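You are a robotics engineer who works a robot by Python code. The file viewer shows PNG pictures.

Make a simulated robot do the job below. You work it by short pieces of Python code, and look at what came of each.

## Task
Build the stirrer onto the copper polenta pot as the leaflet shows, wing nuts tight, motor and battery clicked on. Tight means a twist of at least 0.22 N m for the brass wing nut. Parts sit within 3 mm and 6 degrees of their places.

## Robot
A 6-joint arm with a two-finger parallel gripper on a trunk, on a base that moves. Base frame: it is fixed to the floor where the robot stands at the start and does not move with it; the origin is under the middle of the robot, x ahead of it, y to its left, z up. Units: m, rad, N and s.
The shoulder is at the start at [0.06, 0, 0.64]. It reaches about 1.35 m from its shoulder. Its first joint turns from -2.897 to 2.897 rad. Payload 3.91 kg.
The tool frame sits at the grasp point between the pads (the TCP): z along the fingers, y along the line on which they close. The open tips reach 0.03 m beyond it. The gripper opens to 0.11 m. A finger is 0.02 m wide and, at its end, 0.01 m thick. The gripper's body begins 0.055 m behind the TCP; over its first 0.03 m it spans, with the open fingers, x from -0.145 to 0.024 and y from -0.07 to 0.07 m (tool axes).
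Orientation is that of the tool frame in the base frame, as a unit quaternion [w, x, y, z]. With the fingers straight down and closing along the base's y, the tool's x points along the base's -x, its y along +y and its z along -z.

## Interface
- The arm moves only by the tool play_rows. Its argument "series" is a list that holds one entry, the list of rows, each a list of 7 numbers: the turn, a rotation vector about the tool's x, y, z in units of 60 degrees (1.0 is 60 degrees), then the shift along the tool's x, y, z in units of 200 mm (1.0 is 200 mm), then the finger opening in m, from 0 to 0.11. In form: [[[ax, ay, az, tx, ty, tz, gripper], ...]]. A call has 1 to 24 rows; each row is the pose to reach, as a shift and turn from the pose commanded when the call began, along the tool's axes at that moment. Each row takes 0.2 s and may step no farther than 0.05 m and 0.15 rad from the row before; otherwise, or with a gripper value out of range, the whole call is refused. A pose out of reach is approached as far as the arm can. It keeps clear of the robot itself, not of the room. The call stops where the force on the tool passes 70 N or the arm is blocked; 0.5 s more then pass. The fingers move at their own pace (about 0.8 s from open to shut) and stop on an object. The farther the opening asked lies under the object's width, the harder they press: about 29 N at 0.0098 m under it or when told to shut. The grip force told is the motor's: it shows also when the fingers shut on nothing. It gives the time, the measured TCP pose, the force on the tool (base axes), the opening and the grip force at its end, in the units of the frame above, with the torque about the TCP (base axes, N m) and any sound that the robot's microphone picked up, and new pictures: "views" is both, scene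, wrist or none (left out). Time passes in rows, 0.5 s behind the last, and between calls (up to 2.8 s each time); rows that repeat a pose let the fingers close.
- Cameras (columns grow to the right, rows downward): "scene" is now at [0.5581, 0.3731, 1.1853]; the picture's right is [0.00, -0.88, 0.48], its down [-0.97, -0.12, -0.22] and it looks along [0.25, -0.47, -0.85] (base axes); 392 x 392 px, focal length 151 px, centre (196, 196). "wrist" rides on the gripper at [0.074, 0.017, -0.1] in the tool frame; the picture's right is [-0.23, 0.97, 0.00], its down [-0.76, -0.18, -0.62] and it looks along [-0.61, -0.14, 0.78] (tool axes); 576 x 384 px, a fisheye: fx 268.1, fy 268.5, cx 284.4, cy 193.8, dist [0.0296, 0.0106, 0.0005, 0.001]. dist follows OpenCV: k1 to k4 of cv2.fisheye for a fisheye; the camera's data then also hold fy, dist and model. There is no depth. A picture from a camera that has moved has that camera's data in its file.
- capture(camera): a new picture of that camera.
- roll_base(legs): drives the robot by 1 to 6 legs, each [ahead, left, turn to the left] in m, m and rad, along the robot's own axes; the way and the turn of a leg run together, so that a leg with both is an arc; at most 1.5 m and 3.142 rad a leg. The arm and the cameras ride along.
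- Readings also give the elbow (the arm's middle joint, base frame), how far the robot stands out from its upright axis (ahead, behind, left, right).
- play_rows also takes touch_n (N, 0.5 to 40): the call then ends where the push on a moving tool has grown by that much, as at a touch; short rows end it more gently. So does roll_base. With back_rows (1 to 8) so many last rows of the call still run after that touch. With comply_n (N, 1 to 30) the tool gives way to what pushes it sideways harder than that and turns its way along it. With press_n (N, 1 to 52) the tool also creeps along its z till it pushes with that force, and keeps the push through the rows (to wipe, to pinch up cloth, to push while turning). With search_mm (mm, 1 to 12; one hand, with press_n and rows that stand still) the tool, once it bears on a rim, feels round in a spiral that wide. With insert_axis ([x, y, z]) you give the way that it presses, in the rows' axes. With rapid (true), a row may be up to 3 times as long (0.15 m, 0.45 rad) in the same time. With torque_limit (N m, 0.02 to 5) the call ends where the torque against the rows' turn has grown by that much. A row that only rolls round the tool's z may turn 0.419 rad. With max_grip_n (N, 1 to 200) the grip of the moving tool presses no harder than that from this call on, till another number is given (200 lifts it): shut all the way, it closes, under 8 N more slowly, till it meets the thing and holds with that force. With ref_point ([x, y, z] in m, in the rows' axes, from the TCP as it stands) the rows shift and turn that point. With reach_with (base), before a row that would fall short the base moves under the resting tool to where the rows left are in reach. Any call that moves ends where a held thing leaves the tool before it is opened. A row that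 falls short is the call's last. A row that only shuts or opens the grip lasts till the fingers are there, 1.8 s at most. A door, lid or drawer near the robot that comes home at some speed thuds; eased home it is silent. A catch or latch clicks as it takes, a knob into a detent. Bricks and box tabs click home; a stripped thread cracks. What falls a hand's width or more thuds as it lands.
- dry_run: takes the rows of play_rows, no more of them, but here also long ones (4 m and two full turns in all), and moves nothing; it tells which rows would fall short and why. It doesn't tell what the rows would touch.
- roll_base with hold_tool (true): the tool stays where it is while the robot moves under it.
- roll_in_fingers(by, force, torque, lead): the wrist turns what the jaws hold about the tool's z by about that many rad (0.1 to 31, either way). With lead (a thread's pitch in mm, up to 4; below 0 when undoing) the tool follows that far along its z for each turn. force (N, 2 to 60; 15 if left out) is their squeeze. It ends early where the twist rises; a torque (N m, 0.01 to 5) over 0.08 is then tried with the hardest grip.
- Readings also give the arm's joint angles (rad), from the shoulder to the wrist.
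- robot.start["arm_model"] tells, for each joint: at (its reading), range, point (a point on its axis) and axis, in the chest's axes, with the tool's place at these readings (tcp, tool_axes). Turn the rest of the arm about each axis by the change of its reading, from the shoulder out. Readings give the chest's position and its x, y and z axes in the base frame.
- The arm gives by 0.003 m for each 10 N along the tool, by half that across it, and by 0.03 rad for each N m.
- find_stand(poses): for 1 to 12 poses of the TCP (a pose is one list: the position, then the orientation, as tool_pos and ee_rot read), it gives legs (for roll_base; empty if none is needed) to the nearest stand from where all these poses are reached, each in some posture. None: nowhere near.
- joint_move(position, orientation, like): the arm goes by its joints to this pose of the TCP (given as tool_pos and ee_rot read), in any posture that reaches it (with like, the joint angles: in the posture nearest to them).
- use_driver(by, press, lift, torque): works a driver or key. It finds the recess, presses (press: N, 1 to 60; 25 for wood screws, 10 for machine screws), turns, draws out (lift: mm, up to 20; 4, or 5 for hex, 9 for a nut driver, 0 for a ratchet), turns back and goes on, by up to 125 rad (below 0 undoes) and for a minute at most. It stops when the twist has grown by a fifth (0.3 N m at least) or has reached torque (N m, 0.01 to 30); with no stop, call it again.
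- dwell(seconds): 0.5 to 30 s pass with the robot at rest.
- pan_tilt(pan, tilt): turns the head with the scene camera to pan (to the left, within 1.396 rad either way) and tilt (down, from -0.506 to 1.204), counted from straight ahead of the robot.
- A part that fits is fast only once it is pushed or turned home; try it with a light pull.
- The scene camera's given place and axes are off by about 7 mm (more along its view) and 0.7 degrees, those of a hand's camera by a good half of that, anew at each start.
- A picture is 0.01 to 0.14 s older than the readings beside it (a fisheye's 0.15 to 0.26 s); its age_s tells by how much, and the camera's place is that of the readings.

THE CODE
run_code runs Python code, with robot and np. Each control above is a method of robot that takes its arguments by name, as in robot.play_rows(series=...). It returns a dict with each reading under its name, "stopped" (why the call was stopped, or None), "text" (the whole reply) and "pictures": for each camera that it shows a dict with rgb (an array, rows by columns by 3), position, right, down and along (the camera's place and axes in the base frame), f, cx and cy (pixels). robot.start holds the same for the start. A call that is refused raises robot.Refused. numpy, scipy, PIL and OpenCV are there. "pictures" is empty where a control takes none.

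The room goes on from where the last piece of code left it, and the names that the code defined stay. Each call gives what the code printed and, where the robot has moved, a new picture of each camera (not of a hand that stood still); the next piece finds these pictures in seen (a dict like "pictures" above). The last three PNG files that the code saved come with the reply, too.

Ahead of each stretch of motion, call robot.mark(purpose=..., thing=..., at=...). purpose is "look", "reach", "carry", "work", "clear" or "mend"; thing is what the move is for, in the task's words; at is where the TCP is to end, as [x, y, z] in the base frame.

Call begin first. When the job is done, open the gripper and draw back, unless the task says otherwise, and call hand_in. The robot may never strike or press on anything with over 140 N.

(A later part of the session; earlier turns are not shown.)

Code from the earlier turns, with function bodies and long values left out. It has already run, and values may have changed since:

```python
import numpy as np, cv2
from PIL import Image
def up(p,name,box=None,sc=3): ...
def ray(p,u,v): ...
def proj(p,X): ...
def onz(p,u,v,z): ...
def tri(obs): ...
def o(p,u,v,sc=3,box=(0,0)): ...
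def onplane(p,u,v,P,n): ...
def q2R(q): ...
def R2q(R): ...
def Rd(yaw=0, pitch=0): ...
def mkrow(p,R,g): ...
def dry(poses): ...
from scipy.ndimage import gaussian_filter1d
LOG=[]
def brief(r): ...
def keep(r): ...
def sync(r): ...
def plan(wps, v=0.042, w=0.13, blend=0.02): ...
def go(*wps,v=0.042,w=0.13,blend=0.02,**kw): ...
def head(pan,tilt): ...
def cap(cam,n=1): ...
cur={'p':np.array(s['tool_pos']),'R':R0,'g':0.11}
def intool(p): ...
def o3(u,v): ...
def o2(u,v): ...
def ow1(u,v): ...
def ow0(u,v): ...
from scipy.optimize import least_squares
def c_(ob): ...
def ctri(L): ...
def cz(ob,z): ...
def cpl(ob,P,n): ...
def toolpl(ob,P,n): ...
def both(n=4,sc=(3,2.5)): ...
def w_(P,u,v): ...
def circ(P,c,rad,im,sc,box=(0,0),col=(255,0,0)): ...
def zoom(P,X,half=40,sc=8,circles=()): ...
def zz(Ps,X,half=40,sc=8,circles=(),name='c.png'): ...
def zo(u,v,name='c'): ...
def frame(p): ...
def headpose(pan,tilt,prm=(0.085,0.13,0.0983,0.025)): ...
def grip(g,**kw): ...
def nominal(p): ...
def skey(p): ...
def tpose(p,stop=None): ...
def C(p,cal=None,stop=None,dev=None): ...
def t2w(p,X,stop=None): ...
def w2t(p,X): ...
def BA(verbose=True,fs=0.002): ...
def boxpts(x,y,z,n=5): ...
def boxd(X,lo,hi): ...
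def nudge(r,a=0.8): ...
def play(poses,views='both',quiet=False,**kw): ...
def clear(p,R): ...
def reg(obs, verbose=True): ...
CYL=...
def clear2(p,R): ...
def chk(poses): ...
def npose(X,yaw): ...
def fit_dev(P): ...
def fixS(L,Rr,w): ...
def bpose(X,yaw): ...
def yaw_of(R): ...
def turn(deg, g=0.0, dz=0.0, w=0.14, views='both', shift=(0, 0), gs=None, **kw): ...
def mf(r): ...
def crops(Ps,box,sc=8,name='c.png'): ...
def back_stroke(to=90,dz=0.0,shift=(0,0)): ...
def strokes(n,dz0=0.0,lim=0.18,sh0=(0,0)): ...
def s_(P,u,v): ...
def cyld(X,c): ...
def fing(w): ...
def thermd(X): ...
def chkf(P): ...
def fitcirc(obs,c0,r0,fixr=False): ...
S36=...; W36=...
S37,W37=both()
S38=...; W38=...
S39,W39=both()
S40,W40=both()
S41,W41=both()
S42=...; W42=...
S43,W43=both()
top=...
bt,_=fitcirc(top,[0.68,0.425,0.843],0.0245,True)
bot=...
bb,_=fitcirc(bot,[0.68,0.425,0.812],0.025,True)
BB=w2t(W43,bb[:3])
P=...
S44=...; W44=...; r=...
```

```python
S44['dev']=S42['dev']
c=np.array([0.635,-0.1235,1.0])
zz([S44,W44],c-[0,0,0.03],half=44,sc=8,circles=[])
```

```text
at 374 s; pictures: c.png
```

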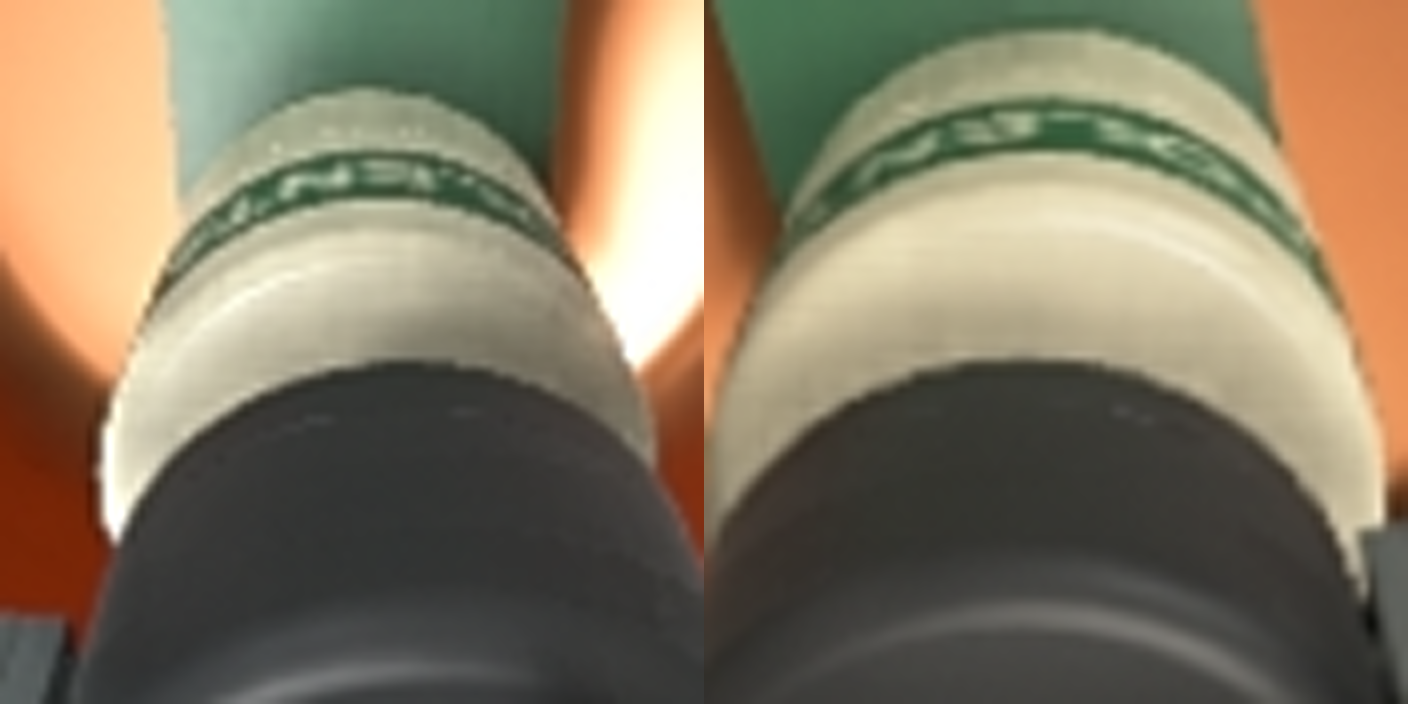

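```python
b2=[zo(*p) for p in [(160,303),(215,252),(290,212),(378,196),(460,208),(530,242),(575,283),(785,262),(850,208),(940,167),(1045,151),(1150,168),(1240,212),(1310,275)]]
m2,_=fitcirc(b2,[0.635,-0.124,0.99],0.029,True);print(m2,_)
b1=[zo(*p) for p in [(180,243),(230,198),(300,162),(375,150),(450,161),(510,190),(548,225),(805,205),(870,150),(950,111),(1047,96),(1140,110),(1220,148),(1285,207)]]
m1,_=fitcirc(b1,[0.635,-0.124,0.98],0.029,True);print(m1,_)
b0=[zo(*p) for p in [(205,178),(250,128),(305,98),(368,87),(430,97),(485,130),(520,168),(835,145),(890,82),(965,42),(1050,27),(1130,40),(1200,78),(1255,135)]]
m0,_=fitcirc(b0,[0.635,-0.124,0.94],0.029,True);print(m0,_)
ba=[zo(*p) for p in [(135,505),(200,422),(300,374),(405,359),(500,372),(590,412),(645,462),(740,500),(820,418),(920,373),(1030,358),(1140,373),(1240,423),(1310,495)]]
m3,_=fitcirc(ba,[0.637,-0.123,1.03],0.025,True);print(m3,_,w2t(W44,m3[:3]),t2w(W44,BB))
```

```text
[ 0.6363 -0.1233  0.9982  0.029 ] [-0.1 -0.2  0.1  0.3  0.2 -0.1 -0.5  0.1 -0.  -0.   0.1 -0.  -0.1 -0.1 -0.1]
[ 0.6363 -0.1235  0.9791  0.029 ] [ 0.1 -0.1  0.   0.1  0.1 -0.  -0.3  0.  -0.1  0.   0.1  0.1 -0.1 -0.3 -0. ]
[ 0.6363 -0.1232  0.9481  0.029 ] [-0.6 -0.1  0.3  0.4  0.3 -0.4 -0.9 -0.8 -0.1  0.3  0.5  0.3 -0.4 -1.1 -0.2]
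[ 0.6372 -0.1218  1.0314  0.025 ] [-0.2  0.3  0.1 -0.  -0.1 -0.1 -0.1 -0.1  0.1 -0.  -0.   0.1  0.  -0.2 -0. ] [-0.0015  0.0002  0.0379] [ 0.6372 -0.1218  1.0318]
at 374 s; pictures: none, as the robot has not moved
```

```python
cur['p']=np.array(r['tool_pos'])
p=cur['p']+[-0.0008,-0.0013,0]
r=go(([p[0],p[1],1.062],None,None),([p[0],p[1],1.037],None,None),v=0.003,blend=0.002,touch_n=10,views=None)
S45,W45=both();S45['dev']=S42['dev']
zz([S45,W45],c-[0,0,0.02],half=44,sc=8,circles=[])
```

```text
t 376.6 pos [0.6388, -0.1243, 1.0519] q [-0.001, 0.708, -0.706, 0.002] F [-0.6, -0.1, -1.4] T [0.0, 0.01, 0.01] w 0.0488 gf 28.5 stop stopped in row 8: the force on the tool changed by as much as was asked; the commanded pose now lies on the row's line, as far along as the tool got J [0.215, -0.014, 0.0, 1.62, 0.003, 1.529, -1.791]
   > joints allow a turn about the tool's z of: [4.712, -1.222]
   > heard: pop
   > stopped in row 8: the force on the tool changed by as much as was asked; the commanded pose now lies on the row's line, as far along as the tool got
   err [0. 0. 0.] [-0.0014 -0.0042  0.0028]
at 377 s; pictures: scene, wrist, a.png, b.png, c.png
```

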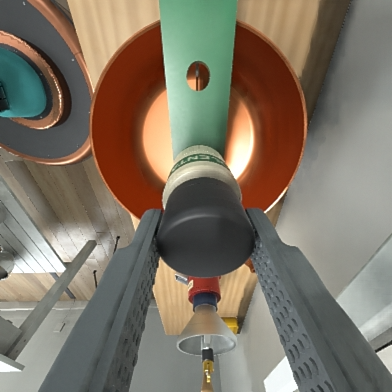

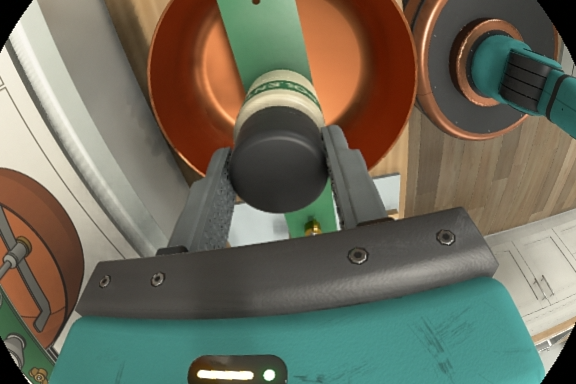

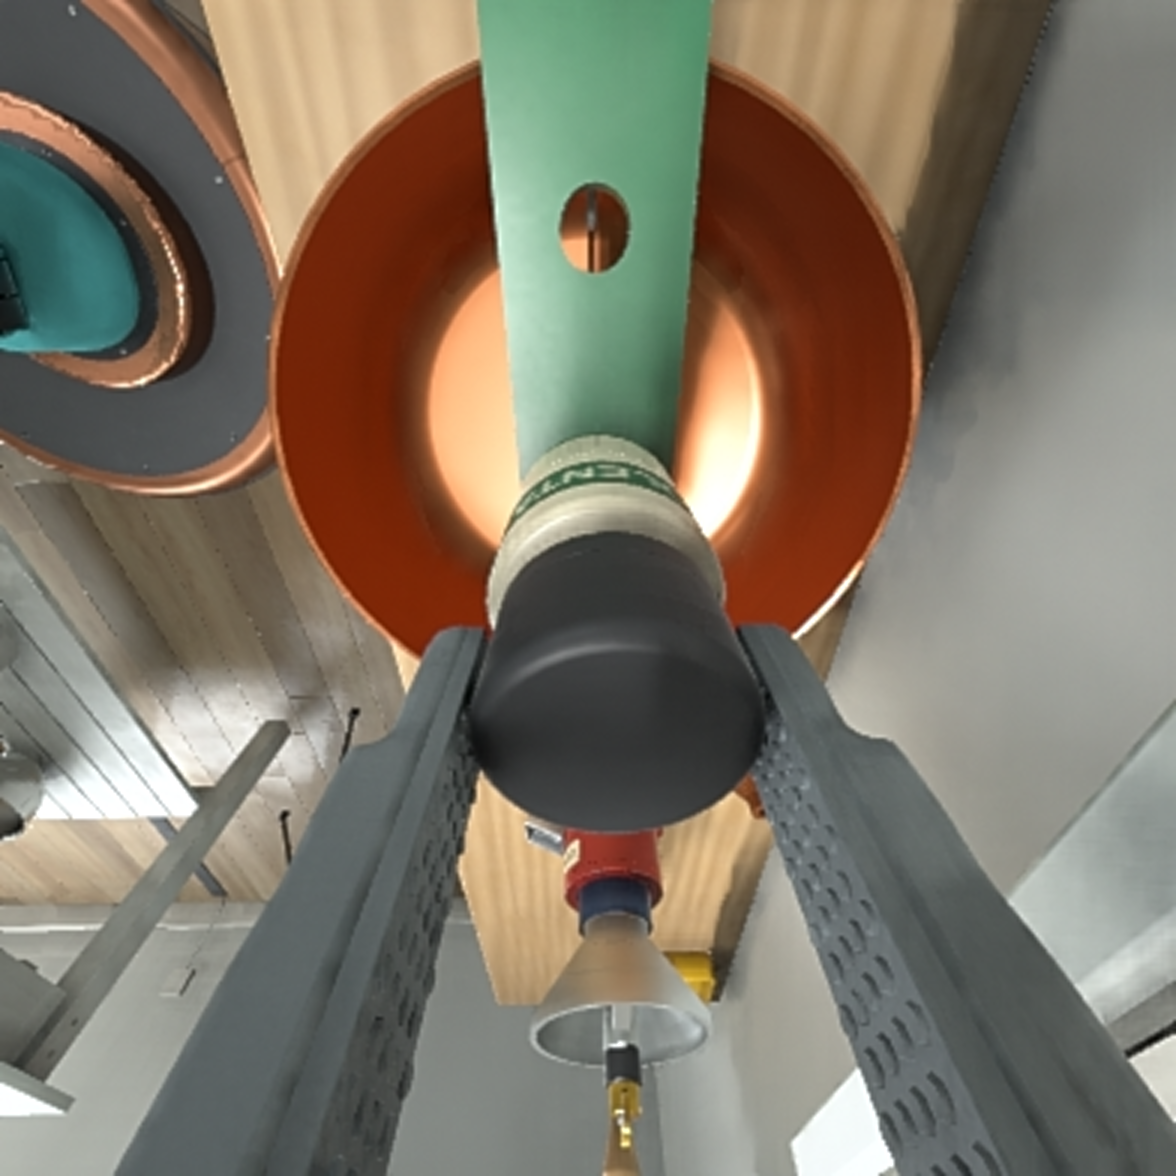

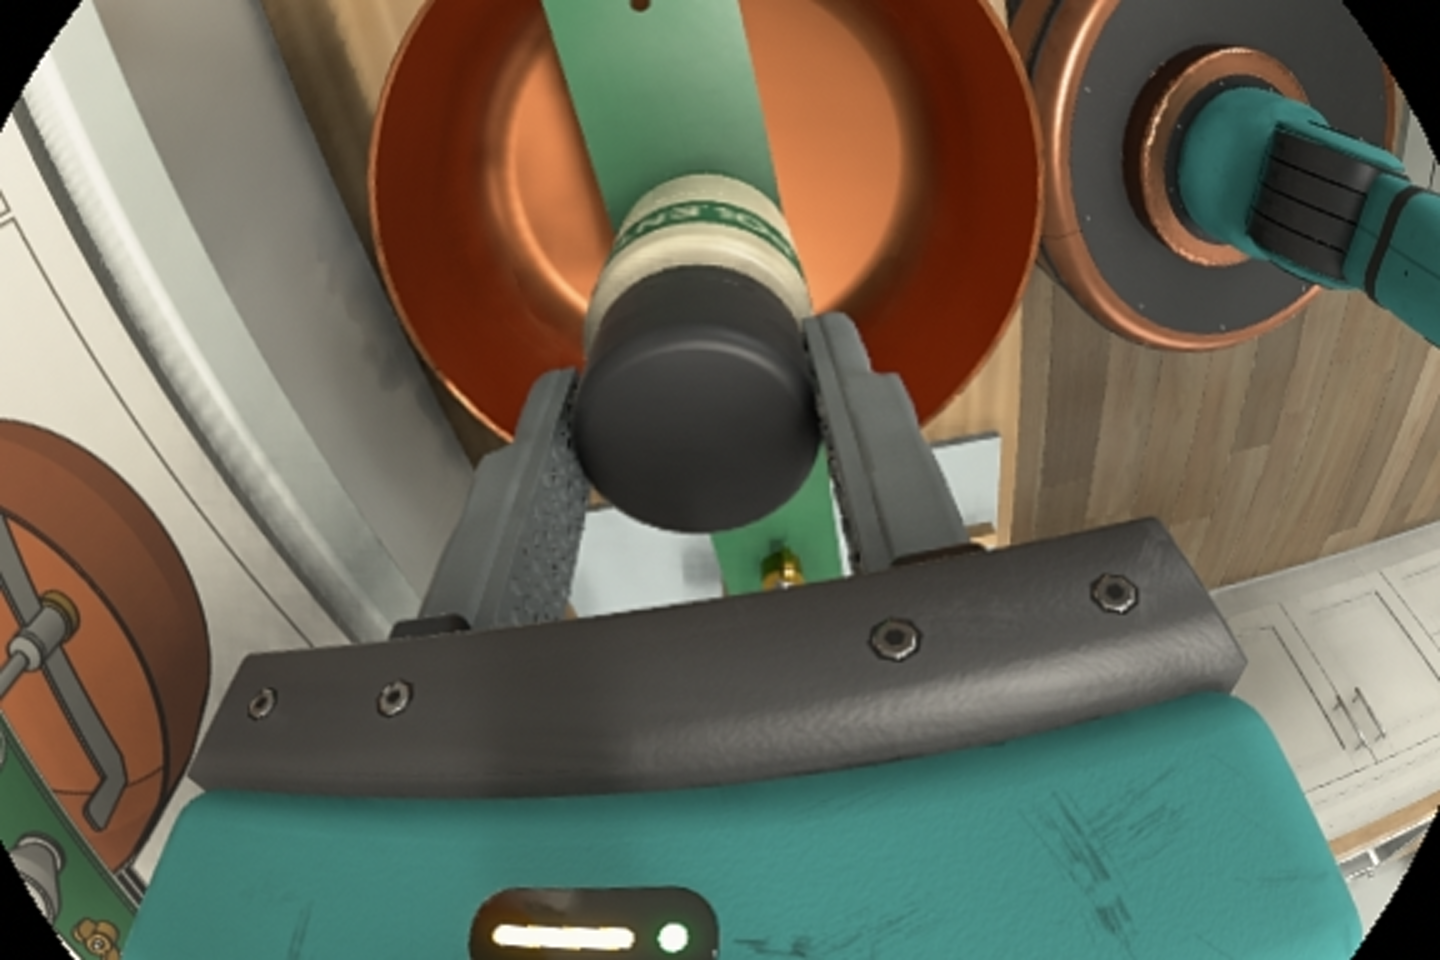

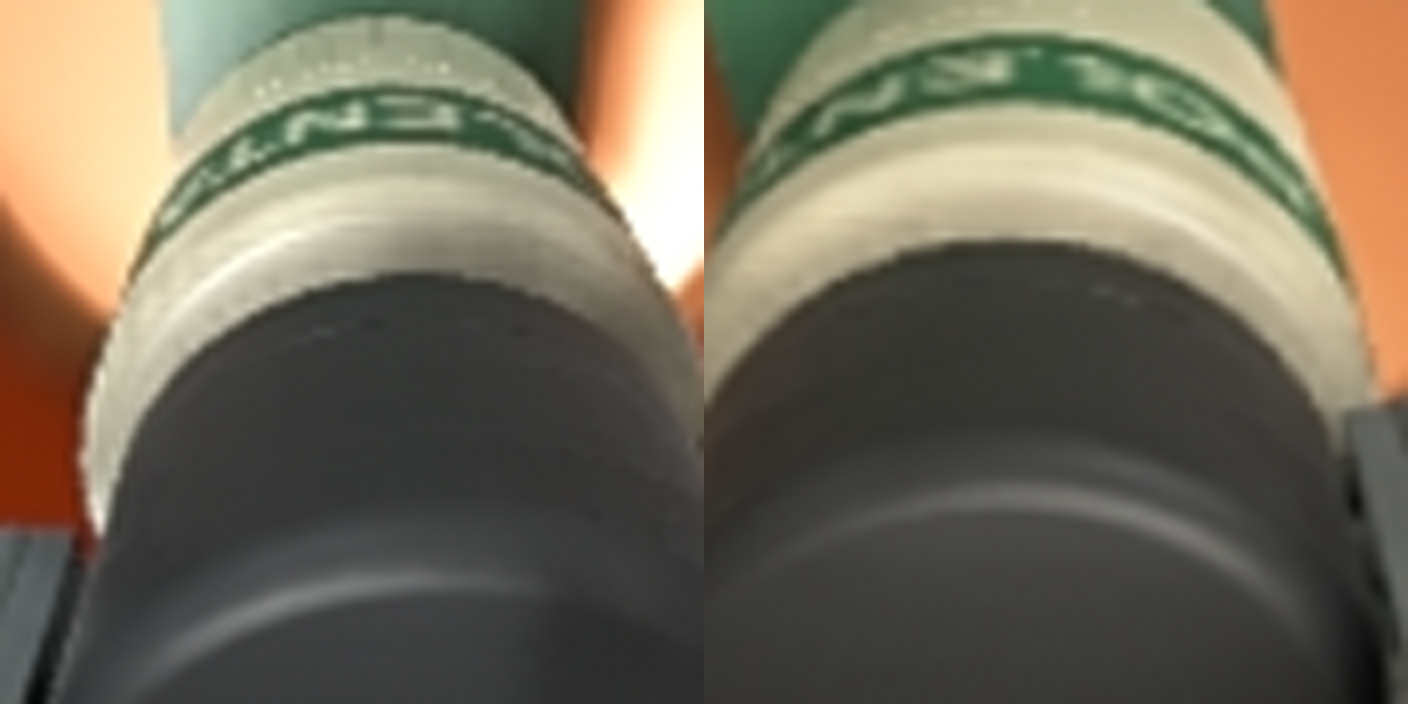

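```python
print(r['text'])
b2=[zo(*p) for p in [(135,278),(200,210),(290,160),(395,141),(490,153),(570,190),(625,238),(725,235),(800,165),(910,116),(1027,99),(1140,116),(1250,172),(1335,262)]]
m2,_=fitcirc(b2,[0.635,-0.124,0.99],0.029,True);print(m2,_)
b1=[zo(*p) for p in [(160,205),(220,145),(300,101),(392,86),(475,97),(540,130),(585,170),(755,155),(825,93),(920,48),(1028,32),(1130,46),(1225,92),(1300,170)]]
m1,_=fitcirc(b1,[0.635,-0.124,0.98],0.029,True);print(m1,_)
print('batt',t2w(W45,[-0.0015,0.0002,0.0379]))
print('holes now',cz(s_(S45,594.5,227),0.9345),cz(w_(W45,640,1),0.9345))
print('holes bef',cz(s_(S44,594,244),0.9345),cz(w_(W44,645,2),0.9345))
```

```text
time_s: 376.6
tool_pos: [0.6388, -0.1243, 1.0519]
ee_rot: [-0.001, 0.708, -0.706, 0.002]
ft_force: [-0.6, -0.1, -1.4]
torque: [0.0, 0.01, 0.01]
width: 0.0488
grip_force: 28.5
joint angles: [0.215, -0.014, 0.0, 1.62, 0.003, 1.529, -1.791]
elbow: [0.1008, -0.0094, 1.2328]
joints allow a turn about the tool's z of: [4.712, -1.222]
robot x, y, heading: [0.0003, 0.0028, 0.001]
stands out: [0.694, 0.305, 0.305, 0.305]
chest position: [0.0627, -0.0009, 0.6386]
chest axes: [[1.0, 0.0, -0.0029], [0.0, 1.0, 0.0005], [0.0029, -0.0005, 1.0]]
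head pan, tilt: [-0.002, 0.541]
heard: pop
stopped in row 8: the force on the tool changed by as much as was asked; the commanded pose now lies on the row's line, as far along as the tool got
[ 0.6383 -0.1231  0.995   0.029 ] [ 0.1 -0.1  0.   0.1  0.1 -0.1 -0.2  0.3  0.1 -0.2 -0.1 -0.  -0.   0.1  0. ]
[ 0.6382 -0.1234  0.9759  0.029 ] [ 0.3 -0.1  0.   0.   0.2 -0.1 -0.3  0.4  0.1 -0.1 -0.1  0.   0.  -0.2  0. ]
batt [ 0.6388 -0.1229  1.014 ]
holes now [ 0.6372 -0.0392  0.9345] [ 0.6383 -0.2076  0.9345]
holes bef [ 0.6359 -0.0399  0.9345] [ 0.6369 -0.2068  0.9345]
at 377 s; pictures: none, as the robot has not moved
```

```python
from scipy.ndimage import map_coordinates
def edgepts(P,c,rad,angs,feat,sign=0,span=2.5):
    cam=C(P);F=feat(P['rgb'].astype(float));out=[]
    for a in np.radians(angs):
        pt=lambda t:proj(cam,np.array(c)+[rad*np.cos(t),rad*np.sin(t),0])
        q=pt(a);t=pt(a+.01)-pt(a-.01);t/=np.linalg.norm(t);n=np.array([t[1],-t[0]])
        if n@(q-proj(cam,c))<0:n=-n
        if not(4<q[0]<F.shape[1]-5 and 4<q[1]<F.shape[0]-5):continue
        s=np.arange(-span-1.5,span+1.51,.1)
        pr=np.mean([map_coordinates(F,(q[None]+s[:,None]*n+k*t)[:,::-1].T,order=1) for k in(-1,0,1)],0)
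        g=gaussian_filter1d(pr,6,order=1);g=np.abs(g) if sign==0 else g*sign
        g[np.abs(s)>span]=-9;i=g.argmax()
        if abs(s[i])<span-.15: out.append((P,*(q+s[i]*n)))
    return out
def rfit(obs,c0,r0,fix=True):
    def f(x): return np.array([np.linalg.norm((cz(ob,x[2])-x[:3])[:2])-x[3] for ob in obs]+[(x[3]-r0)*(100 if fix else 1e-3)])
    so=least_squares(f,np.r_[c0,r0],x_scale=.001,loss='soft_l1',f_scale=.0003);return so.x,float(np.median(np.abs(so.fun)))*1000,len(obs)
S40['dev']=S41['dev']=S38['dev']
red=lambda I:I[...,0];grn=lambda I:I[...,1]
def potfit(S,W,c0=(0.637,-0.1235,0.92)):
    x=np.r_[c0,0.124]
    for it,sp in enumerate((5,3,2)):
        A=list(range(-40,41,5))+list(range(140,221,5))
        obs=edgepts(S,x[:3],x[3],A,grn,1,sp)+edgepts(W,x[:3],x[3],A,grn,1,sp)
        x,e,n=rfit(obs,x[:3],0.124)
    return x,e,n
def bandfit(S,W,c0,sign,r0=0.0293):
    x=np.r_[c0,r0]
    for sp in (3,2,1.5):
        obs=edgepts(S,x[:3],x[3],range(45,136,5),red,sign,sp)+edgepts(W,x[:3],x[3],range(215,306,5),red,sign,sp)
        x,e,n=rfit(obs,x[:3],r0)
    return x,e,n
for nm,S,W,c0 in (('38',S38,W38,[0.6364,-0.1238,1.0358]),('39',S39,W39,[0.6355,-0.1212,1.003]),('41',S41,W41,[0.636,-0.1243,0.9967]),('44',S44,W44,[0.6363,-0.1233,0.998]),('45',S45,W45,[0.6383,-0.1231,0.995])):
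    pf=potfit(S,W);u=bandfit(S,W,c0,-1);l=bandfit(S,W,np.array(c0)-[0,0,0.019],1)
    print(nm,'pot',pf,'\n   up',u,'low',l,'\n   rel',np.round((u[0]-pf[0])[:3]*1000,1),np.round((l[0]-pf[0])[:3]*1000,1))
```

```text
38 pot (array([ 0.6366, -0.1233,  0.9159,  0.124 ]), 0.42017917092254664, 62) 
   up (array([ 0.6369, -0.1244,  1.0366,  0.0293]), 0.04716770390882086, 38) low (array([ 0.6368, -0.1242,  1.0169,  0.0293]), 0.049414779075624554, 38) 
   rel [  0.3  -1.1 120.7] [  0.2  -0.8 101. ]
39 pot (array([ 0.6366, -0.1209,  0.9163,  0.124 ]), 0.5128207602681234, 52) 
   up (array([ 0.6358, -0.1218,  1.0038,  0.0293]), 0.04425995812806435, 38) low (array([ 0.6357, -0.1214,  0.9841,  0.0293]), 0.05062886913504219, 38) 
   rel [-0.8 -0.9 87.5] [-0.9 -0.5 67.8]
41 pot (array([ 0.6359, -0.123 ,  0.9156,  0.124 ]), 0.15050247835110553, 51) 
   up (array([ 0.6359, -0.1246,  0.9974,  0.0293]), 0.042950162176827456, 38) low (array([ 0.636 , -0.1245,  0.9777,  0.0293]), 0.04962868403278822, 38) 
   rel [ 0.1 -1.6 81.8] [ 0.1 -1.5 62.1]
44 pot (array([ 0.6362, -0.1238,  0.9173,  0.124 ]), 0.43885672421439814, 64) 
   up (array([ 0.6363, -0.1233,  0.9995,  0.0293]), 0.08841600198467026, 38) low (array([ 0.6363, -0.1233,  0.9799,  0.0293]), 0.07391529889776843, 38) 
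   rel [ 0.1  0.5 82.3] [ 0.1  0.5 62.6]
45 pot (array([ 0.6376, -0.1229,  0.916 ,  0.124 ]), 0.17742613616987535, 55) 
   up (array([ 0.6386, -0.1229,  0.9966,  0.0293]), 0.06093348360203775, 37) low (array([ 0.6384, -0.1231,  0.977 ,  0.0293]), 0.07523974866160965, 38) 
   rel [ 1.1 -0.  80.6] [ 0.8 -0.2 61. ]
at 377 s; pictures: none, as the robot has not moved
```

```python
def linepts(P,A,B,feat,ref,sign=0,span=2.5,n_=25):
    cam=C(P);F=feat(P['rgb'].astype(float));out=[];A=np.array(A);B=np.array(B)
    for u in np.linspace(0,1,n_):
        X=A+u*(B-A);q=proj(cam,X);t=proj(cam,X+.01*(B-A))-q;t/=np.linalg.norm(t);n=np.array([t[1],-t[0]])
        if n@(proj(cam,X+ref)-q)<0:n=-n
        if not(4<q[0]<F.shape[1]-5 and 4<q[1]<F.shape[0]-5):continue
        s=np.arange(-span-1.5,span+1.51,.1)
        pr=np.mean([map_coordinates(F,(q[None]+s[:,None]*n+k*t)[:,::-1].T,order=1) for k in(-1,0,1)],0)
        g=gaussian_filter1d(pr,6,order=1);g=np.abs(g) if sign==0 else g*sign
        g[np.abs(s)>span]=-9;i=g.argmax()
        if abs(s[i])<span-.15: out.append((P,*(q+s[i]*n)))
    return out
rg=lambda I:I[...,0]-I[...,1]
def brfit(P,y0,y1,w=0.056,x0=0.6365):
    x=np.array([x0,-0.009,0.9345])
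    for sp in (5,2.5,2):
        ob=[(s,linepts(P,[x[0]+s*w/2+x[1]*(y0+.1235),y0,x[2]],[x[0]+s*w/2+x[1]*(y1+.1235),y1,x[2]],rg,np.array([s*.001,0,0]),1,sp)) for s in(-1,1)]
        def f(x): return np.array([(lambda X:X[0]-x[0]-x[1]*(X[1]+.1235)-s*w/2)(cz(q,x[2])) for s,L in ob for q in L])
        so=least_squares(f,x,x_scale=.001,loss='soft_l1',f_scale=.0002);x=so.x
    return x,round(float(np.median(np.abs(so.fun)))*1000,2)
for nm,S,W,c0 in (('38',S38,W38,[0.6364,-0.1238,1.0358]),('39',S39,W39,[0.6355,-0.1212,1.003]),('41',S41,W41,[0.636,-0.1243,0.9967]),('44',S44,W44,[0.6363,-0.1233,0.998]),('45',S45,W45,[0.6383,-0.1231,0.995])):
    a=brfit(S,-0.10,-0.015);b=brfit(W,-0.15,-0.205);u=bandfit(S,W,c0,-1)[0]
    x=np.array([a[0][0]-0.0008,-0.0395,a[0][2],0.0102])
    for sp in (4,2):
        ob=edgepts(S,x[:3],x[3],range(0,360,15),grn,1,sp)
        so=least_squares(lambda x_:np.array([np.linalg.norm(cz(q,a[0][2])[:2]-x_[:2])-x_[2] for q in ob]),x[[0,1,3]],x_scale=.001,loss='soft_l1',f_scale=.0002);x[[0,1,3]]=so.x
    print(nm,a,b,'hole',x,'\n    band-bridge z',round((u[2]-a[0][2])*1000,1),round((u[2]-b[0][2])*1000,1),'dx',round((u[0]-(a[0][0]+b[0][0])/2)*1000,1),'dy',round((u[1]-x[1])*1000,1))
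Image.fromarray(np.hstack([cv2.resize(P_['rgb'][60:200,70:150],None,fx=6,fy=6,interpolation=cv2.INTER_CUBIC) for P_ in (S44,S45)])).save('c.png')
```

```text
38 (array([ 0.6366, -0.0093,  0.9352]), 0.18) (array([ 0.637 , -0.0041,  0.9342]), 0.01) hole [ 0.6357 -0.04    0.9352  0.0099] 
    band-bridge z 101.4 102.4 dx 0.1 dy -84.4
39 (array([ 0.6349, -0.0065,  0.9344]), 0.25) (array([ 0.6353, -0.005 ,  0.9337]), 0.01) hole [ 0.6344 -0.0391  0.9344  0.01  ] 
    band-bridge z 69.4 70.1 dx 0.6 dy -82.7
41 (array([ 0.636 , -0.0073,  0.9357]), 0.23) (array([ 0.6362, -0.005 ,  0.935 ]), 0.0) hole [ 0.6353 -0.0402  0.9357  0.0101] 
    band-bridge z 61.7 62.4 dx -0.1 dy -84.4
44 (array([ 0.6365, -0.0067,  0.9359]), 0.2) (array([ 0.6367, -0.0035,  0.9352]), 0.01) hole [ 0.6357 -0.0401  0.9359  0.0098] 
    band-bridge z 63.6 64.3 dx -0.3 dy -83.2
45 (array([ 0.6378, -0.0061,  0.935 ]), 0.21) (array([ 0.6382, -0.003 ,  0.9354]), 0.07) hole [ 0.6372 -0.0396  0.935   0.0099] 
    band-bridge z 61.6 61.2 dx 0.6 dy -83.3
at 377 s; pictures: c.png
```

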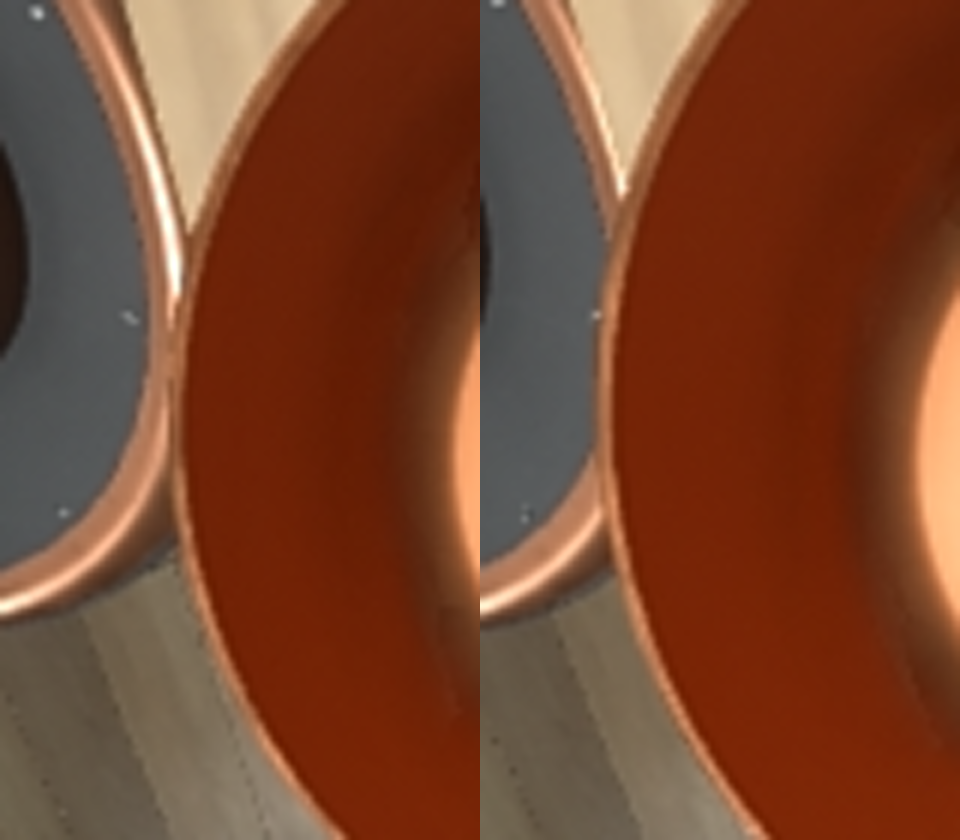

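```python
def bandfit2(S,W,c0,sign,r0=0.0293,yaw=90,fix=True,wide=60):
    x=np.r_[c0,r0]
    for sp in (3,2,1.5):
        obs=edgepts(S,x[:3],x[3],np.arange(-wide,wide+1,4)+yaw,red,sign,sp)+edgepts(W,x[:3],x[3],np.arange(-wide,wide+1,4)+yaw+168,red,sign,sp)
        x,e,n=rfit(obs,x[:3],r0,fix)
    return x,round(e,3),n
for nm,S,W,c0,yaw in (('36',S36,W36,[0.5982,0.2671,0.874],105),('37',S37,W37,[0.6001,0.2685,0.8737],105),('38',S38,W38,[0.6364,-0.1238,1.0358],90),('41',S41,W41,[0.636,-0.1243,0.9967],90),('44',S44,W44,[0.6363,-0.1233,0.998],90),('45',S45,W45,[0.6383,-0.1231,0.995],90)):
    print(nm,'tcp',S['tp'],bandfit2(S,W,c0,-1,yaw=yaw,wide=44),bandfit2(S,W,np.array(c0)-[0,0,.0196],1,yaw=yaw,wide=44))
    print('      free r',bandfit2(S,W,c0,-1,yaw=yaw,fix=False,wide=52))
```

```text
36 tcp [0.5961 0.2671 0.9384] (array([0.5984, 0.2672, 0.8711, 0.0293]), 0.07, 46) (array([0.5984, 0.2672, 0.851 , 0.0293]), 0.082, 46)
      free r (array([0.5983, 0.2672, 0.8713, 0.0294]), 0.078, 53)
37 tcp [0.6003 0.2684 0.873 ] (array([0.6002, 0.2687, 0.8738, 0.0293]), 0.044, 46) (array([0.6002, 0.2689, 0.8542, 0.0293]), 0.035, 46)
      free r (array([0.6002, 0.2688, 0.8739, 0.0294]), 0.041, 54)
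38 tcp [ 0.6369 -0.1248  1.0359] (array([ 0.6369, -0.1244,  1.0365,  0.0293]), 0.047, 46) (array([ 0.6368, -0.1242,  1.0169,  0.0293]), 0.051, 46)
      free r (array([ 0.6369, -0.1244,  1.0367,  0.0294]), 0.046, 54)
41 tcp [ 0.636  -0.1252  0.9968] (array([ 0.636 , -0.1246,  0.9974,  0.0293]), 0.042, 46) (array([ 0.636 , -0.1245,  0.9778,  0.0293]), 0.05, 46)
      free r (array([ 0.6359, -0.1246,  0.9975,  0.0294]), 0.04, 54)
44 tcp [ 0.6373 -0.1232  1.0693] (array([ 0.6363, -0.1233,  0.9996,  0.0293]), 0.081, 46) (array([ 0.6363, -0.1233,  0.9799,  0.0293]), 0.075, 46)
      free r (array([ 0.6364, -0.1234,  0.9965,  0.0286]), 0.062, 52)
45 tcp [ 0.6388 -0.1243  1.0519] (array([ 0.6387, -0.1229,  0.9966,  0.0293]), 0.059, 45) (array([ 0.6384, -0.1231,  0.9769,  0.0293]), 0.071, 46)
      free r (array([ 0.6386, -0.1229,  0.9955,  0.029 ]), 0.068, 52)
at 377 s; pictures: none, as the robot has not moved
```

```python
for L in LOG:
    t=L.get('text','')
    hs=[l for l in t.split('\n') if 'heard' in l]
    if hs or L.get('heard'): print(L.get('time_s'),L['tool_pos'],hs,L.get('heard'))
print(len(LOG),LOG[-1].keys())
```

```text
360.0 [0.6361, -0.1252, 0.9968] ['heard: snap'] snap
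376.6 [0.6388, -0.1243, 1.0519] ['heard: pop'] pop
128 dict_keys(['stopped', 'text', 'time_s', 'tool_pos', 'ee_rot', 'ft_force', 'torque', 'width', 'grip_force', 'joint angles', 'elbow', "joints allow a turn about the tool's z of", 'robot x, y, heading', 'stands out', 'chest position', 'chest axes', 'head pan, tilt', 'heard', 'stopped in row 8', 'pictures'])
at 377 s; pictures: none, as the robot has not moved
```

```python
P=plan([([0.6375,-0.122,1.075],None,None),([0.625,-0.03,1.075],None,None),([0.59,0.19,1.02],None,None),([0.585,0.27,0.93],None,None),([0.585,0.27,0.858],None,None)],v=0.036,blend=0.012)
if chk(P)>0.005:
    robot.mark(purpose='mend',thing='battery',at=[0.585,0.27,0.85])
    r=play(P,views=None)
    nudge(r,1.0)
    r=go((cur['p']*[1,1,0]+[0,0,0.846],None,None),v=0.002,touch_n=3,views='both')
```

```text
clear {'funnel': 0.0213, 'body': 0.0265} 17
t 381.2 pos [0.5831, 0.2693, 0.8596] q [-0.001, 0.708, -0.706, 0.002] F [0.3, 0.1, -1.4] T [-0.02, -0.02, 0.01] w 0.0488 gf 28.7 stop None J [-0.476, 0.023, 0.0, 1.936, -0.002, 1.176, -1.1]
   > joints allow a turn about the tool's z of: [4.014, -1.92]
   > heard: snap
   err [-1.9 -0.7  1.6] [-0.0014 -0.0042  0.0028]
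t 383.4 pos [0.5827, 0.2691, 0.8499] q [-0.001, 0.708, -0.706, 0.002] F [0.4, 0.6, -1.4] T [-0.01, 0.01, -0.01] w 0.0488 gf 29.1 stop stopped in row 9: the force on the tool changed by as much as was asked; the commanded pose now lies on the row's line, as far along as the tool got J [-0.475, 0.028, 0.0, 1.95, -0.002, 1.155, -1.101]
   > joints allow a turn about the tool's z of: [4.014, -1.92]
   > stopped in row 9: the force on the tool changed by as much as was asked; the commanded pose now lies on the row's line, as far along as the tool got
   err [0. 0. 0.] [-0.0014 -0.0042  0.0028]
at 383 s; pictures: scene, wrist
```

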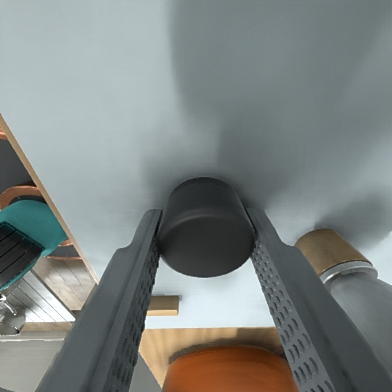

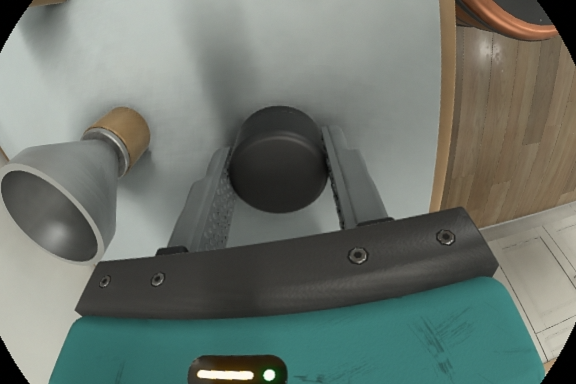

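```python
P=plan([([0.583,0.269,0.93],None,None),([0.59,0.19,1.02],None,None),([0.625,-0.02,1.078],None,None),([0.6358,-0.1245,1.078],None,None),([0.6358,-0.1245,1.062],None,None)],v=0.036,blend=0.012)
if chk(P)>0.005:
    robot.mark(purpose='mend',thing='battery',at=[0.6363,-0.1245,1.043])
    r=play(P,views=None)
    S46,W46=both();S46['dev']=S42['dev']
def battoff(S,W):
    u=bandfit2(S,W,[0.6365,-0.1233,0.998],-1,wide=44);l=bandfit2(S,W,[0.6365,-0.1233,0.9785],1,wide=44)
    x=np.r_[t2w(W,[-0.0015,0.0002,0.0379]),0.025]
    for sp in (2,1.5):
        obs=edgepts(S,x[:3],x[3],np.arange(-44,45,4)+90,red,1,sp)+edgepts(W,x[:3],x[3],np.arange(-44,45,4)+258,red,1,sp)
        x,e,n=rfit(obs,x[:3],0.025)
    a=brfit(S,-0.10,-0.015);b=brfit(W,-0.15,-0.205)
    print('band',u,l,'\nbatt',x,e,n,w2t(W,x[:3]),'\nbridge',a,b,'\nmotor-batt',np.round((u[0]-x)[:3]*1000,2))
    return (u[0]-x)[:3]
d=battoff(S46,W46)
```

```text
clear {'funnel': 0.0207} 17
t 388.0 pos [0.6351, -0.1244, 1.061] q [-0.003, 0.709, -0.705, 0.0] F [-0.5, -1.3, -1.7] T [0.01, -0.01, 0.0] w 0.0488 gf 28.7 stop None J [0.215, -0.016, 0.0, 1.609, 0.003, 1.543, -1.791]
   > joints allow a turn about the tool's z of: [4.712, -1.222]
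   err [-0.7  0.1 -1. ] [ 0.0042 -0.0042  0.0057]
band (array([ 0.6358, -0.1237,  0.9987,  0.0293]), 0.085, 46) (array([ 0.6359, -0.1236,  0.979 ,  0.0293]), 0.061, 46) 
batt [ 0.6351 -0.1229  1.0234  0.025 ] 0.06089876265020708 46 [-0.0013  0.0002  0.0376] 
bridge (array([ 0.6359, -0.0088,  0.9366]), 0.23) (array([ 0.6362, -0.0057,  0.9358]), 0.02) 
motor-batt [  0.72  -0.78 -24.73]
at 388 s; pictures: scene, wrist, a.png, b.png
```

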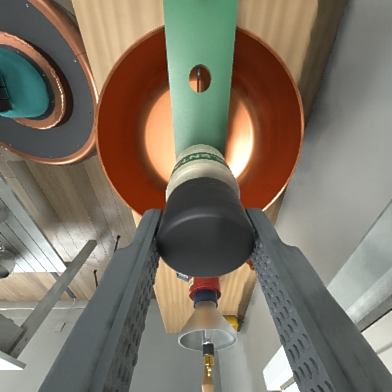

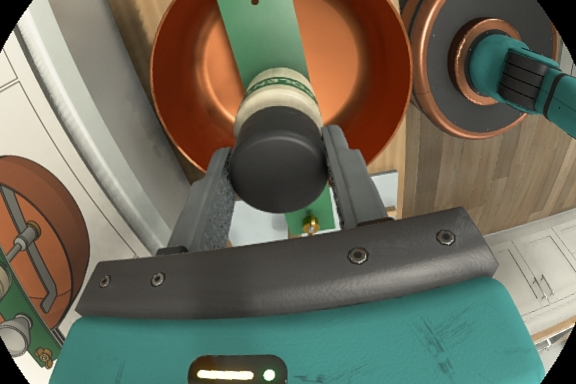

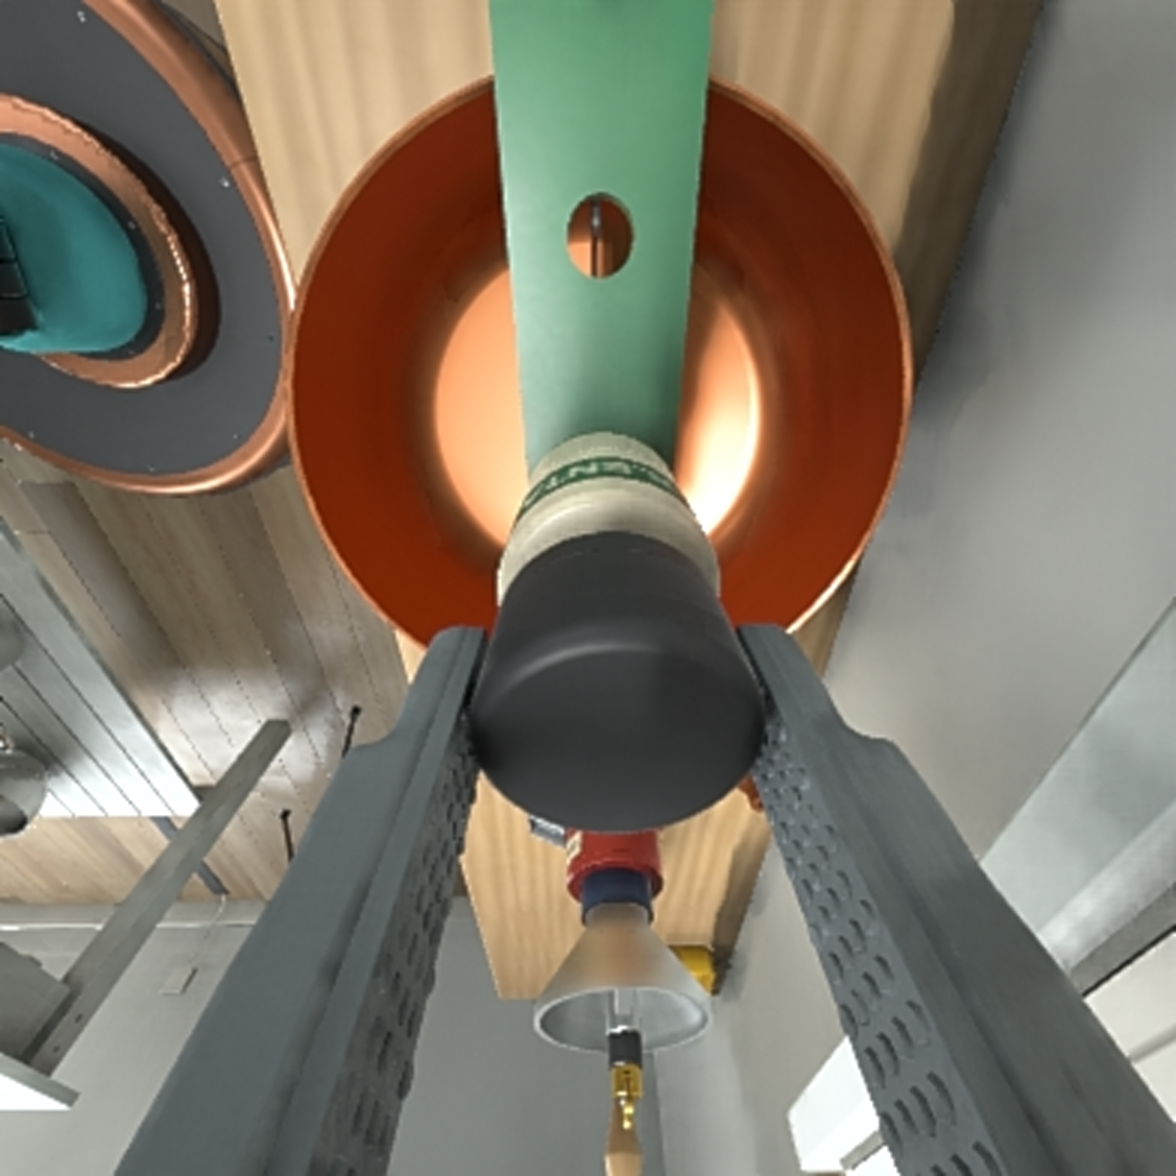

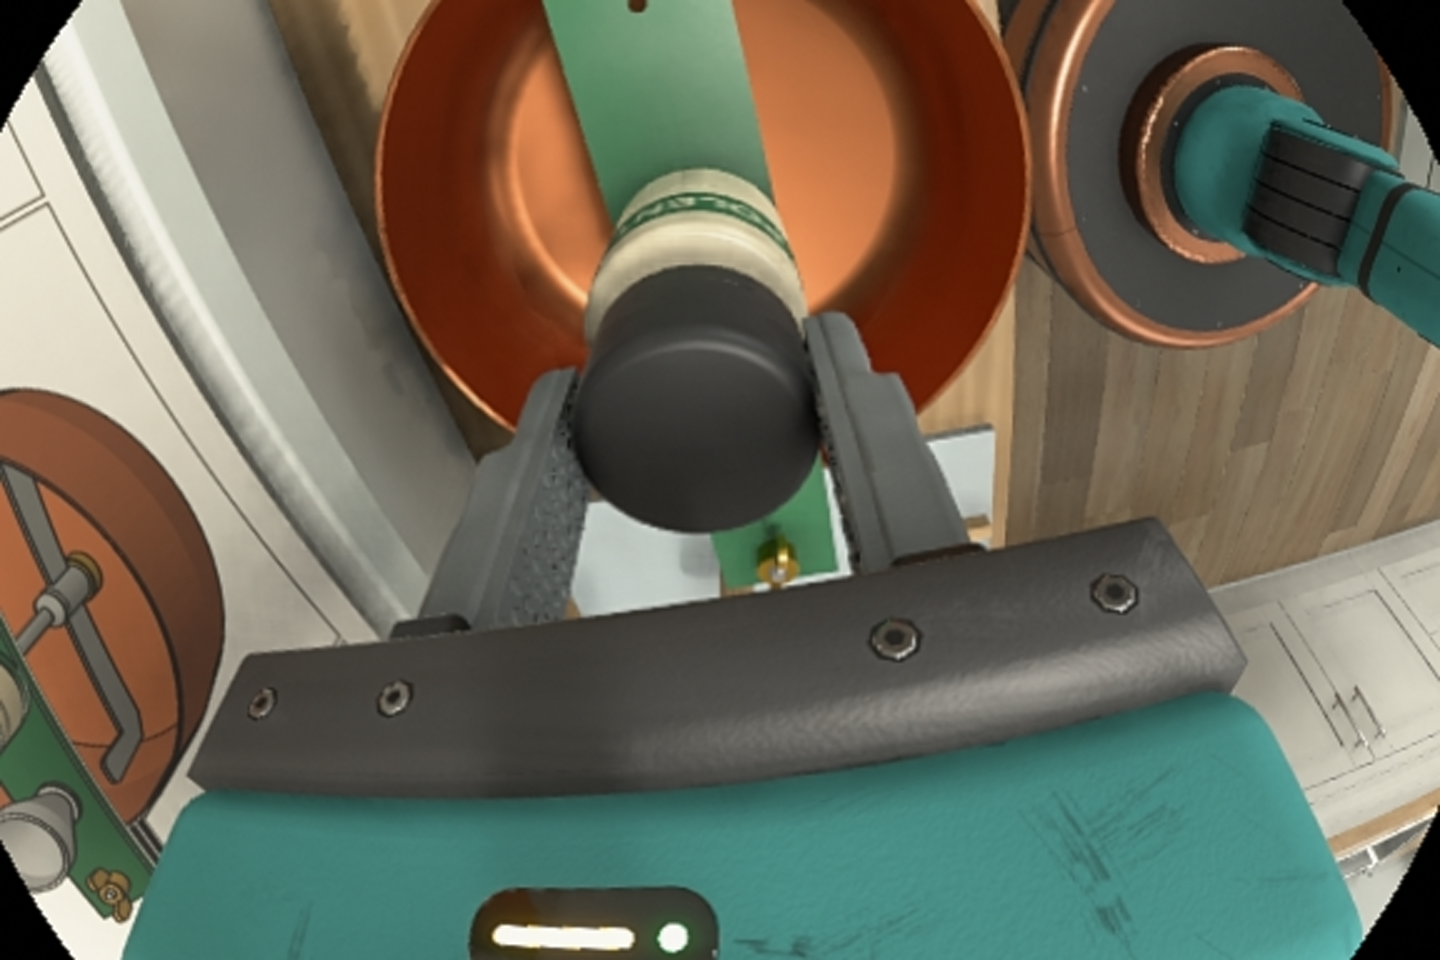

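```python
cur['p']=np.array(r['tool_pos'])
robot.mark(purpose='carry',thing='battery',at=[0.6358,-0.1251,1.043])
r=go((cur['p']+[0.0007,-0.0007,-0.0045],None,None),v=0.002,touch_n=3,views=None)
S47=cap('scene',4);W47=cap('wrist',4);S47['dev']=S42['dev'];d=battoff(S47,W47)
```

```text
t 389.2 pos [0.6367, -0.1253, 1.0553] q [-0.003, 0.709, -0.705, 0.0] F [-0.5, -0.7, -1.3] T [0.01, 0.0, 0.03] w 0.0488 gf 28.8 stop None J [0.216, -0.014, 0.0, 1.616, 0.003, 1.534, -1.792]
   > joints allow a turn about the tool's z of: [4.712, -1.222]
   err [ 0.9 -0.2 -1.2] [ 0.0042 -0.0042  0.0057]
band (array([ 0.6364, -0.1243,  0.9953,  0.0293]), 0.065, 46) (array([ 0.6364, -0.1242,  0.9752,  0.0293]), 0.07, 46) 
batt [ 0.6367 -0.1238  1.0177  0.025 ] 0.05328145480011995 46 [-0.0013  0.0002  0.0376] 
bridge (array([ 0.6364, -0.0086,  0.9356]), 0.27) (array([ 0.6365, -0.0053,  0.9341]), 0.0) 
motor-batt [ -0.3   -0.44 -22.46]
at 389 s; pictures: scene, wrist
```

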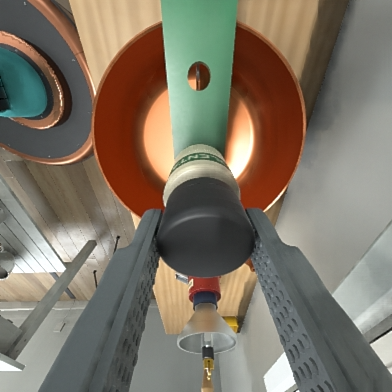

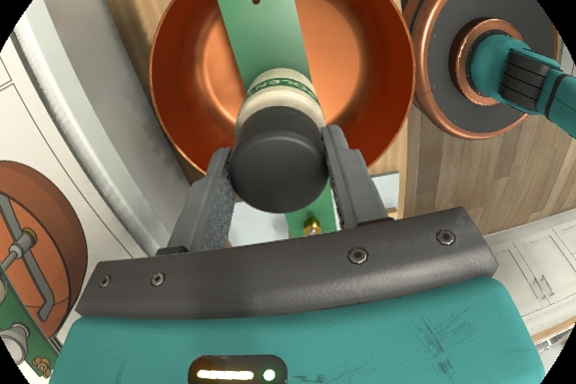

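```python
cur['p']=np.array(r['tool_pos']);p=cur['p']+[-0.0003,-0.0003,0]
r=go(([p[0],p[1],p[2]-0.001],None,None),([p[0],p[1],1.039],None,None),v=0.001,blend=0.0003,touch_n=3,views=None)
S48=cap('scene',4);W48=cap('wrist',4);S48['dev']=S42['dev'];d=battoff(S48,W48)
```

```text
t 390.9 pos [0.637, -0.1258, 1.051] q [-0.002, 0.709, -0.705, 0.001] F [-1.6, -1.4, -0.7] T [-0.08, 0.03, 0.01] w 0.0486 gf 29.1 stop stopped in row 6: the force on the tool changed by as much as was asked; the commanded pose now lies on the row's line, as far along as the tool got J [0.215, -0.014, 0.0, 1.621, 0.002, 1.529, -1.792]
   > joints allow a turn about the tool's z of: [4.712, -1.222]
   > stopped in row 6: the force on the tool changed by as much as was asked; the commanded pose now lies on the row's line, as far along as the tool got
   err [0. 0. 0.] [ 0.0014 -0.0042  0.0057]
band (array([ 0.637 , -0.1244,  0.9951,  0.0293]), 0.067, 46) (array([ 0.637 , -0.1243,  0.9751,  0.0293]), 0.073, 46) 
batt [ 0.637  -0.1244  1.0134  0.025 ] 0.055722277257936464 46 [-0.0014  0.0002  0.0376] 
bridge (array([ 0.637 , -0.009 ,  0.9343]), 0.26) (array([ 0.6372, -0.0057,  0.9336]), 0.0) 
motor-batt [ -0.02   0.01 -18.27]
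at 391 s; pictures: scene, wrist
```

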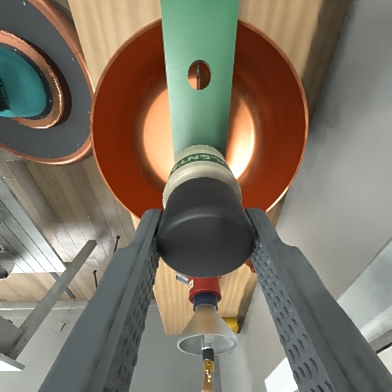

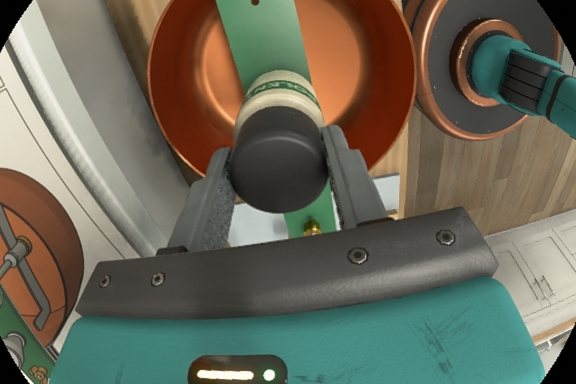

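```python
p=cur['p']+[-0.0002,-0.0005,0]
r=go(([p[0],p[1],p[2]-0.0002],None,None),([p[0],p[1],1.039],None,None),v=0.001,blend=0.0002,touch_n=4,views=None)
S49=cap('scene',4);W49=cap('wrist',4);S49['dev']=S42['dev'];d=battoff(S49,W49)
```

```text
t 392.7 pos [0.6362, -0.1251, 1.05] q [-0.003, 0.709, -0.705, 0.0] F [-0.1, 0.9, -2.1] T [0.06, 0.0, -0.01] w 0.0487 gf 29.2 stop stopped in row 7: the force on the tool changed by as much as was asked; the commanded pose now lies on the row's line, as far along as the tool got J [0.216, -0.014, 0.0, 1.627, 0.005, 1.525, -1.794]
   > joints allow a turn about the tool's z of: [4.712, -1.222]
   > stopped in row 7: the force on the tool changed by as much as was asked; the commanded pose now lies on the row's line, as far along as the tool got
   err [0. 0. 0.] [ 0.0042 -0.0042  0.0057]
band (array([ 0.6362, -0.1235,  0.9965,  0.0293]), 0.068, 46) (array([ 0.6362, -0.1235,  0.9766,  0.0293]), 0.062, 46) 
batt [ 0.6362 -0.1236  1.0124  0.025 ] 0.05030772311429357 46 [-0.0013  0.0002  0.0376] 
bridge (array([ 0.6362, -0.0086,  0.9358]), 0.2) (array([ 0.6365, -0.0052,  0.9351]), 0.01) 
motor-batt [ -0.03   0.1  -15.87]
at 393 s; pictures: scene, wrist
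```

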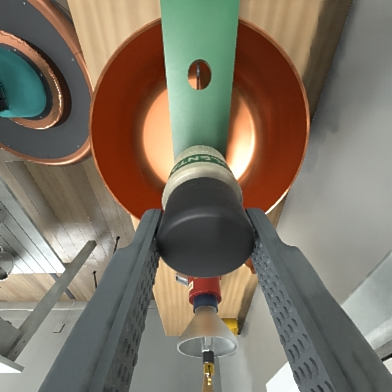

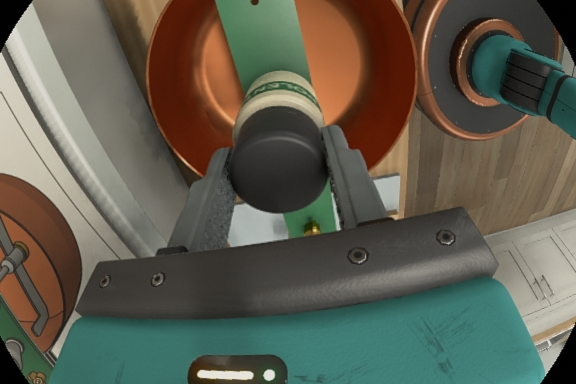

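```python
robot.mark(purpose='work',thing='battery',at=[0.6362,-0.125,1.042])
p=cur['p']+[0,0.00015,0]
r=go(([p[0],p[1],1.037],None,None),v=0.001,touch_n=10,views=None)
S50=cap('scene',4);W50=cap('wrist',4);S50['dev']=S42['dev'];d=battoff(S50,W50)
```

```text
t 395.1 pos [0.6372, -0.1259, 1.0475] q [-0.002, 0.709, -0.705, 0.0] F [-0.2, 0.6, -4.9] T [0.03, 0.04, 0.0] w 0.0487 gf 28.7 stop stopped in row 9: the force on the tool changed by as much as was asked; the commanded pose now lies on the row's line, as far along as the tool got J [0.216, -0.016, 0.0, 1.632, 0.005, 1.52, -1.794]
   > joints allow a turn about the tool's z of: [4.712, -1.222]
   > stopped in row 9: the force on the tool changed by as much as was asked; the commanded pose now lies on the row's line, as far along as the tool got
   err [0. 0. 0.] [ 0.0028 -0.0028  0.0057]
band (array([ 0.6371, -0.1244,  0.9973,  0.0293]), 0.061, 46) (array([ 0.6372, -0.1244,  0.9774,  0.0293]), 0.064, 46) 
batt [ 0.6371 -0.1245  1.01    0.025 ] 0.05170535187446271 46 [-0.0013  0.0002  0.0375] 
bridge (array([ 0.6372, -0.0095,  0.9364]), 0.2) (array([ 0.6374, -0.0057,  0.9358]), 0.01) 
motor-batt [ -0.01   0.1  -12.69]
at 395 s; pictures: scene, wrist
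```

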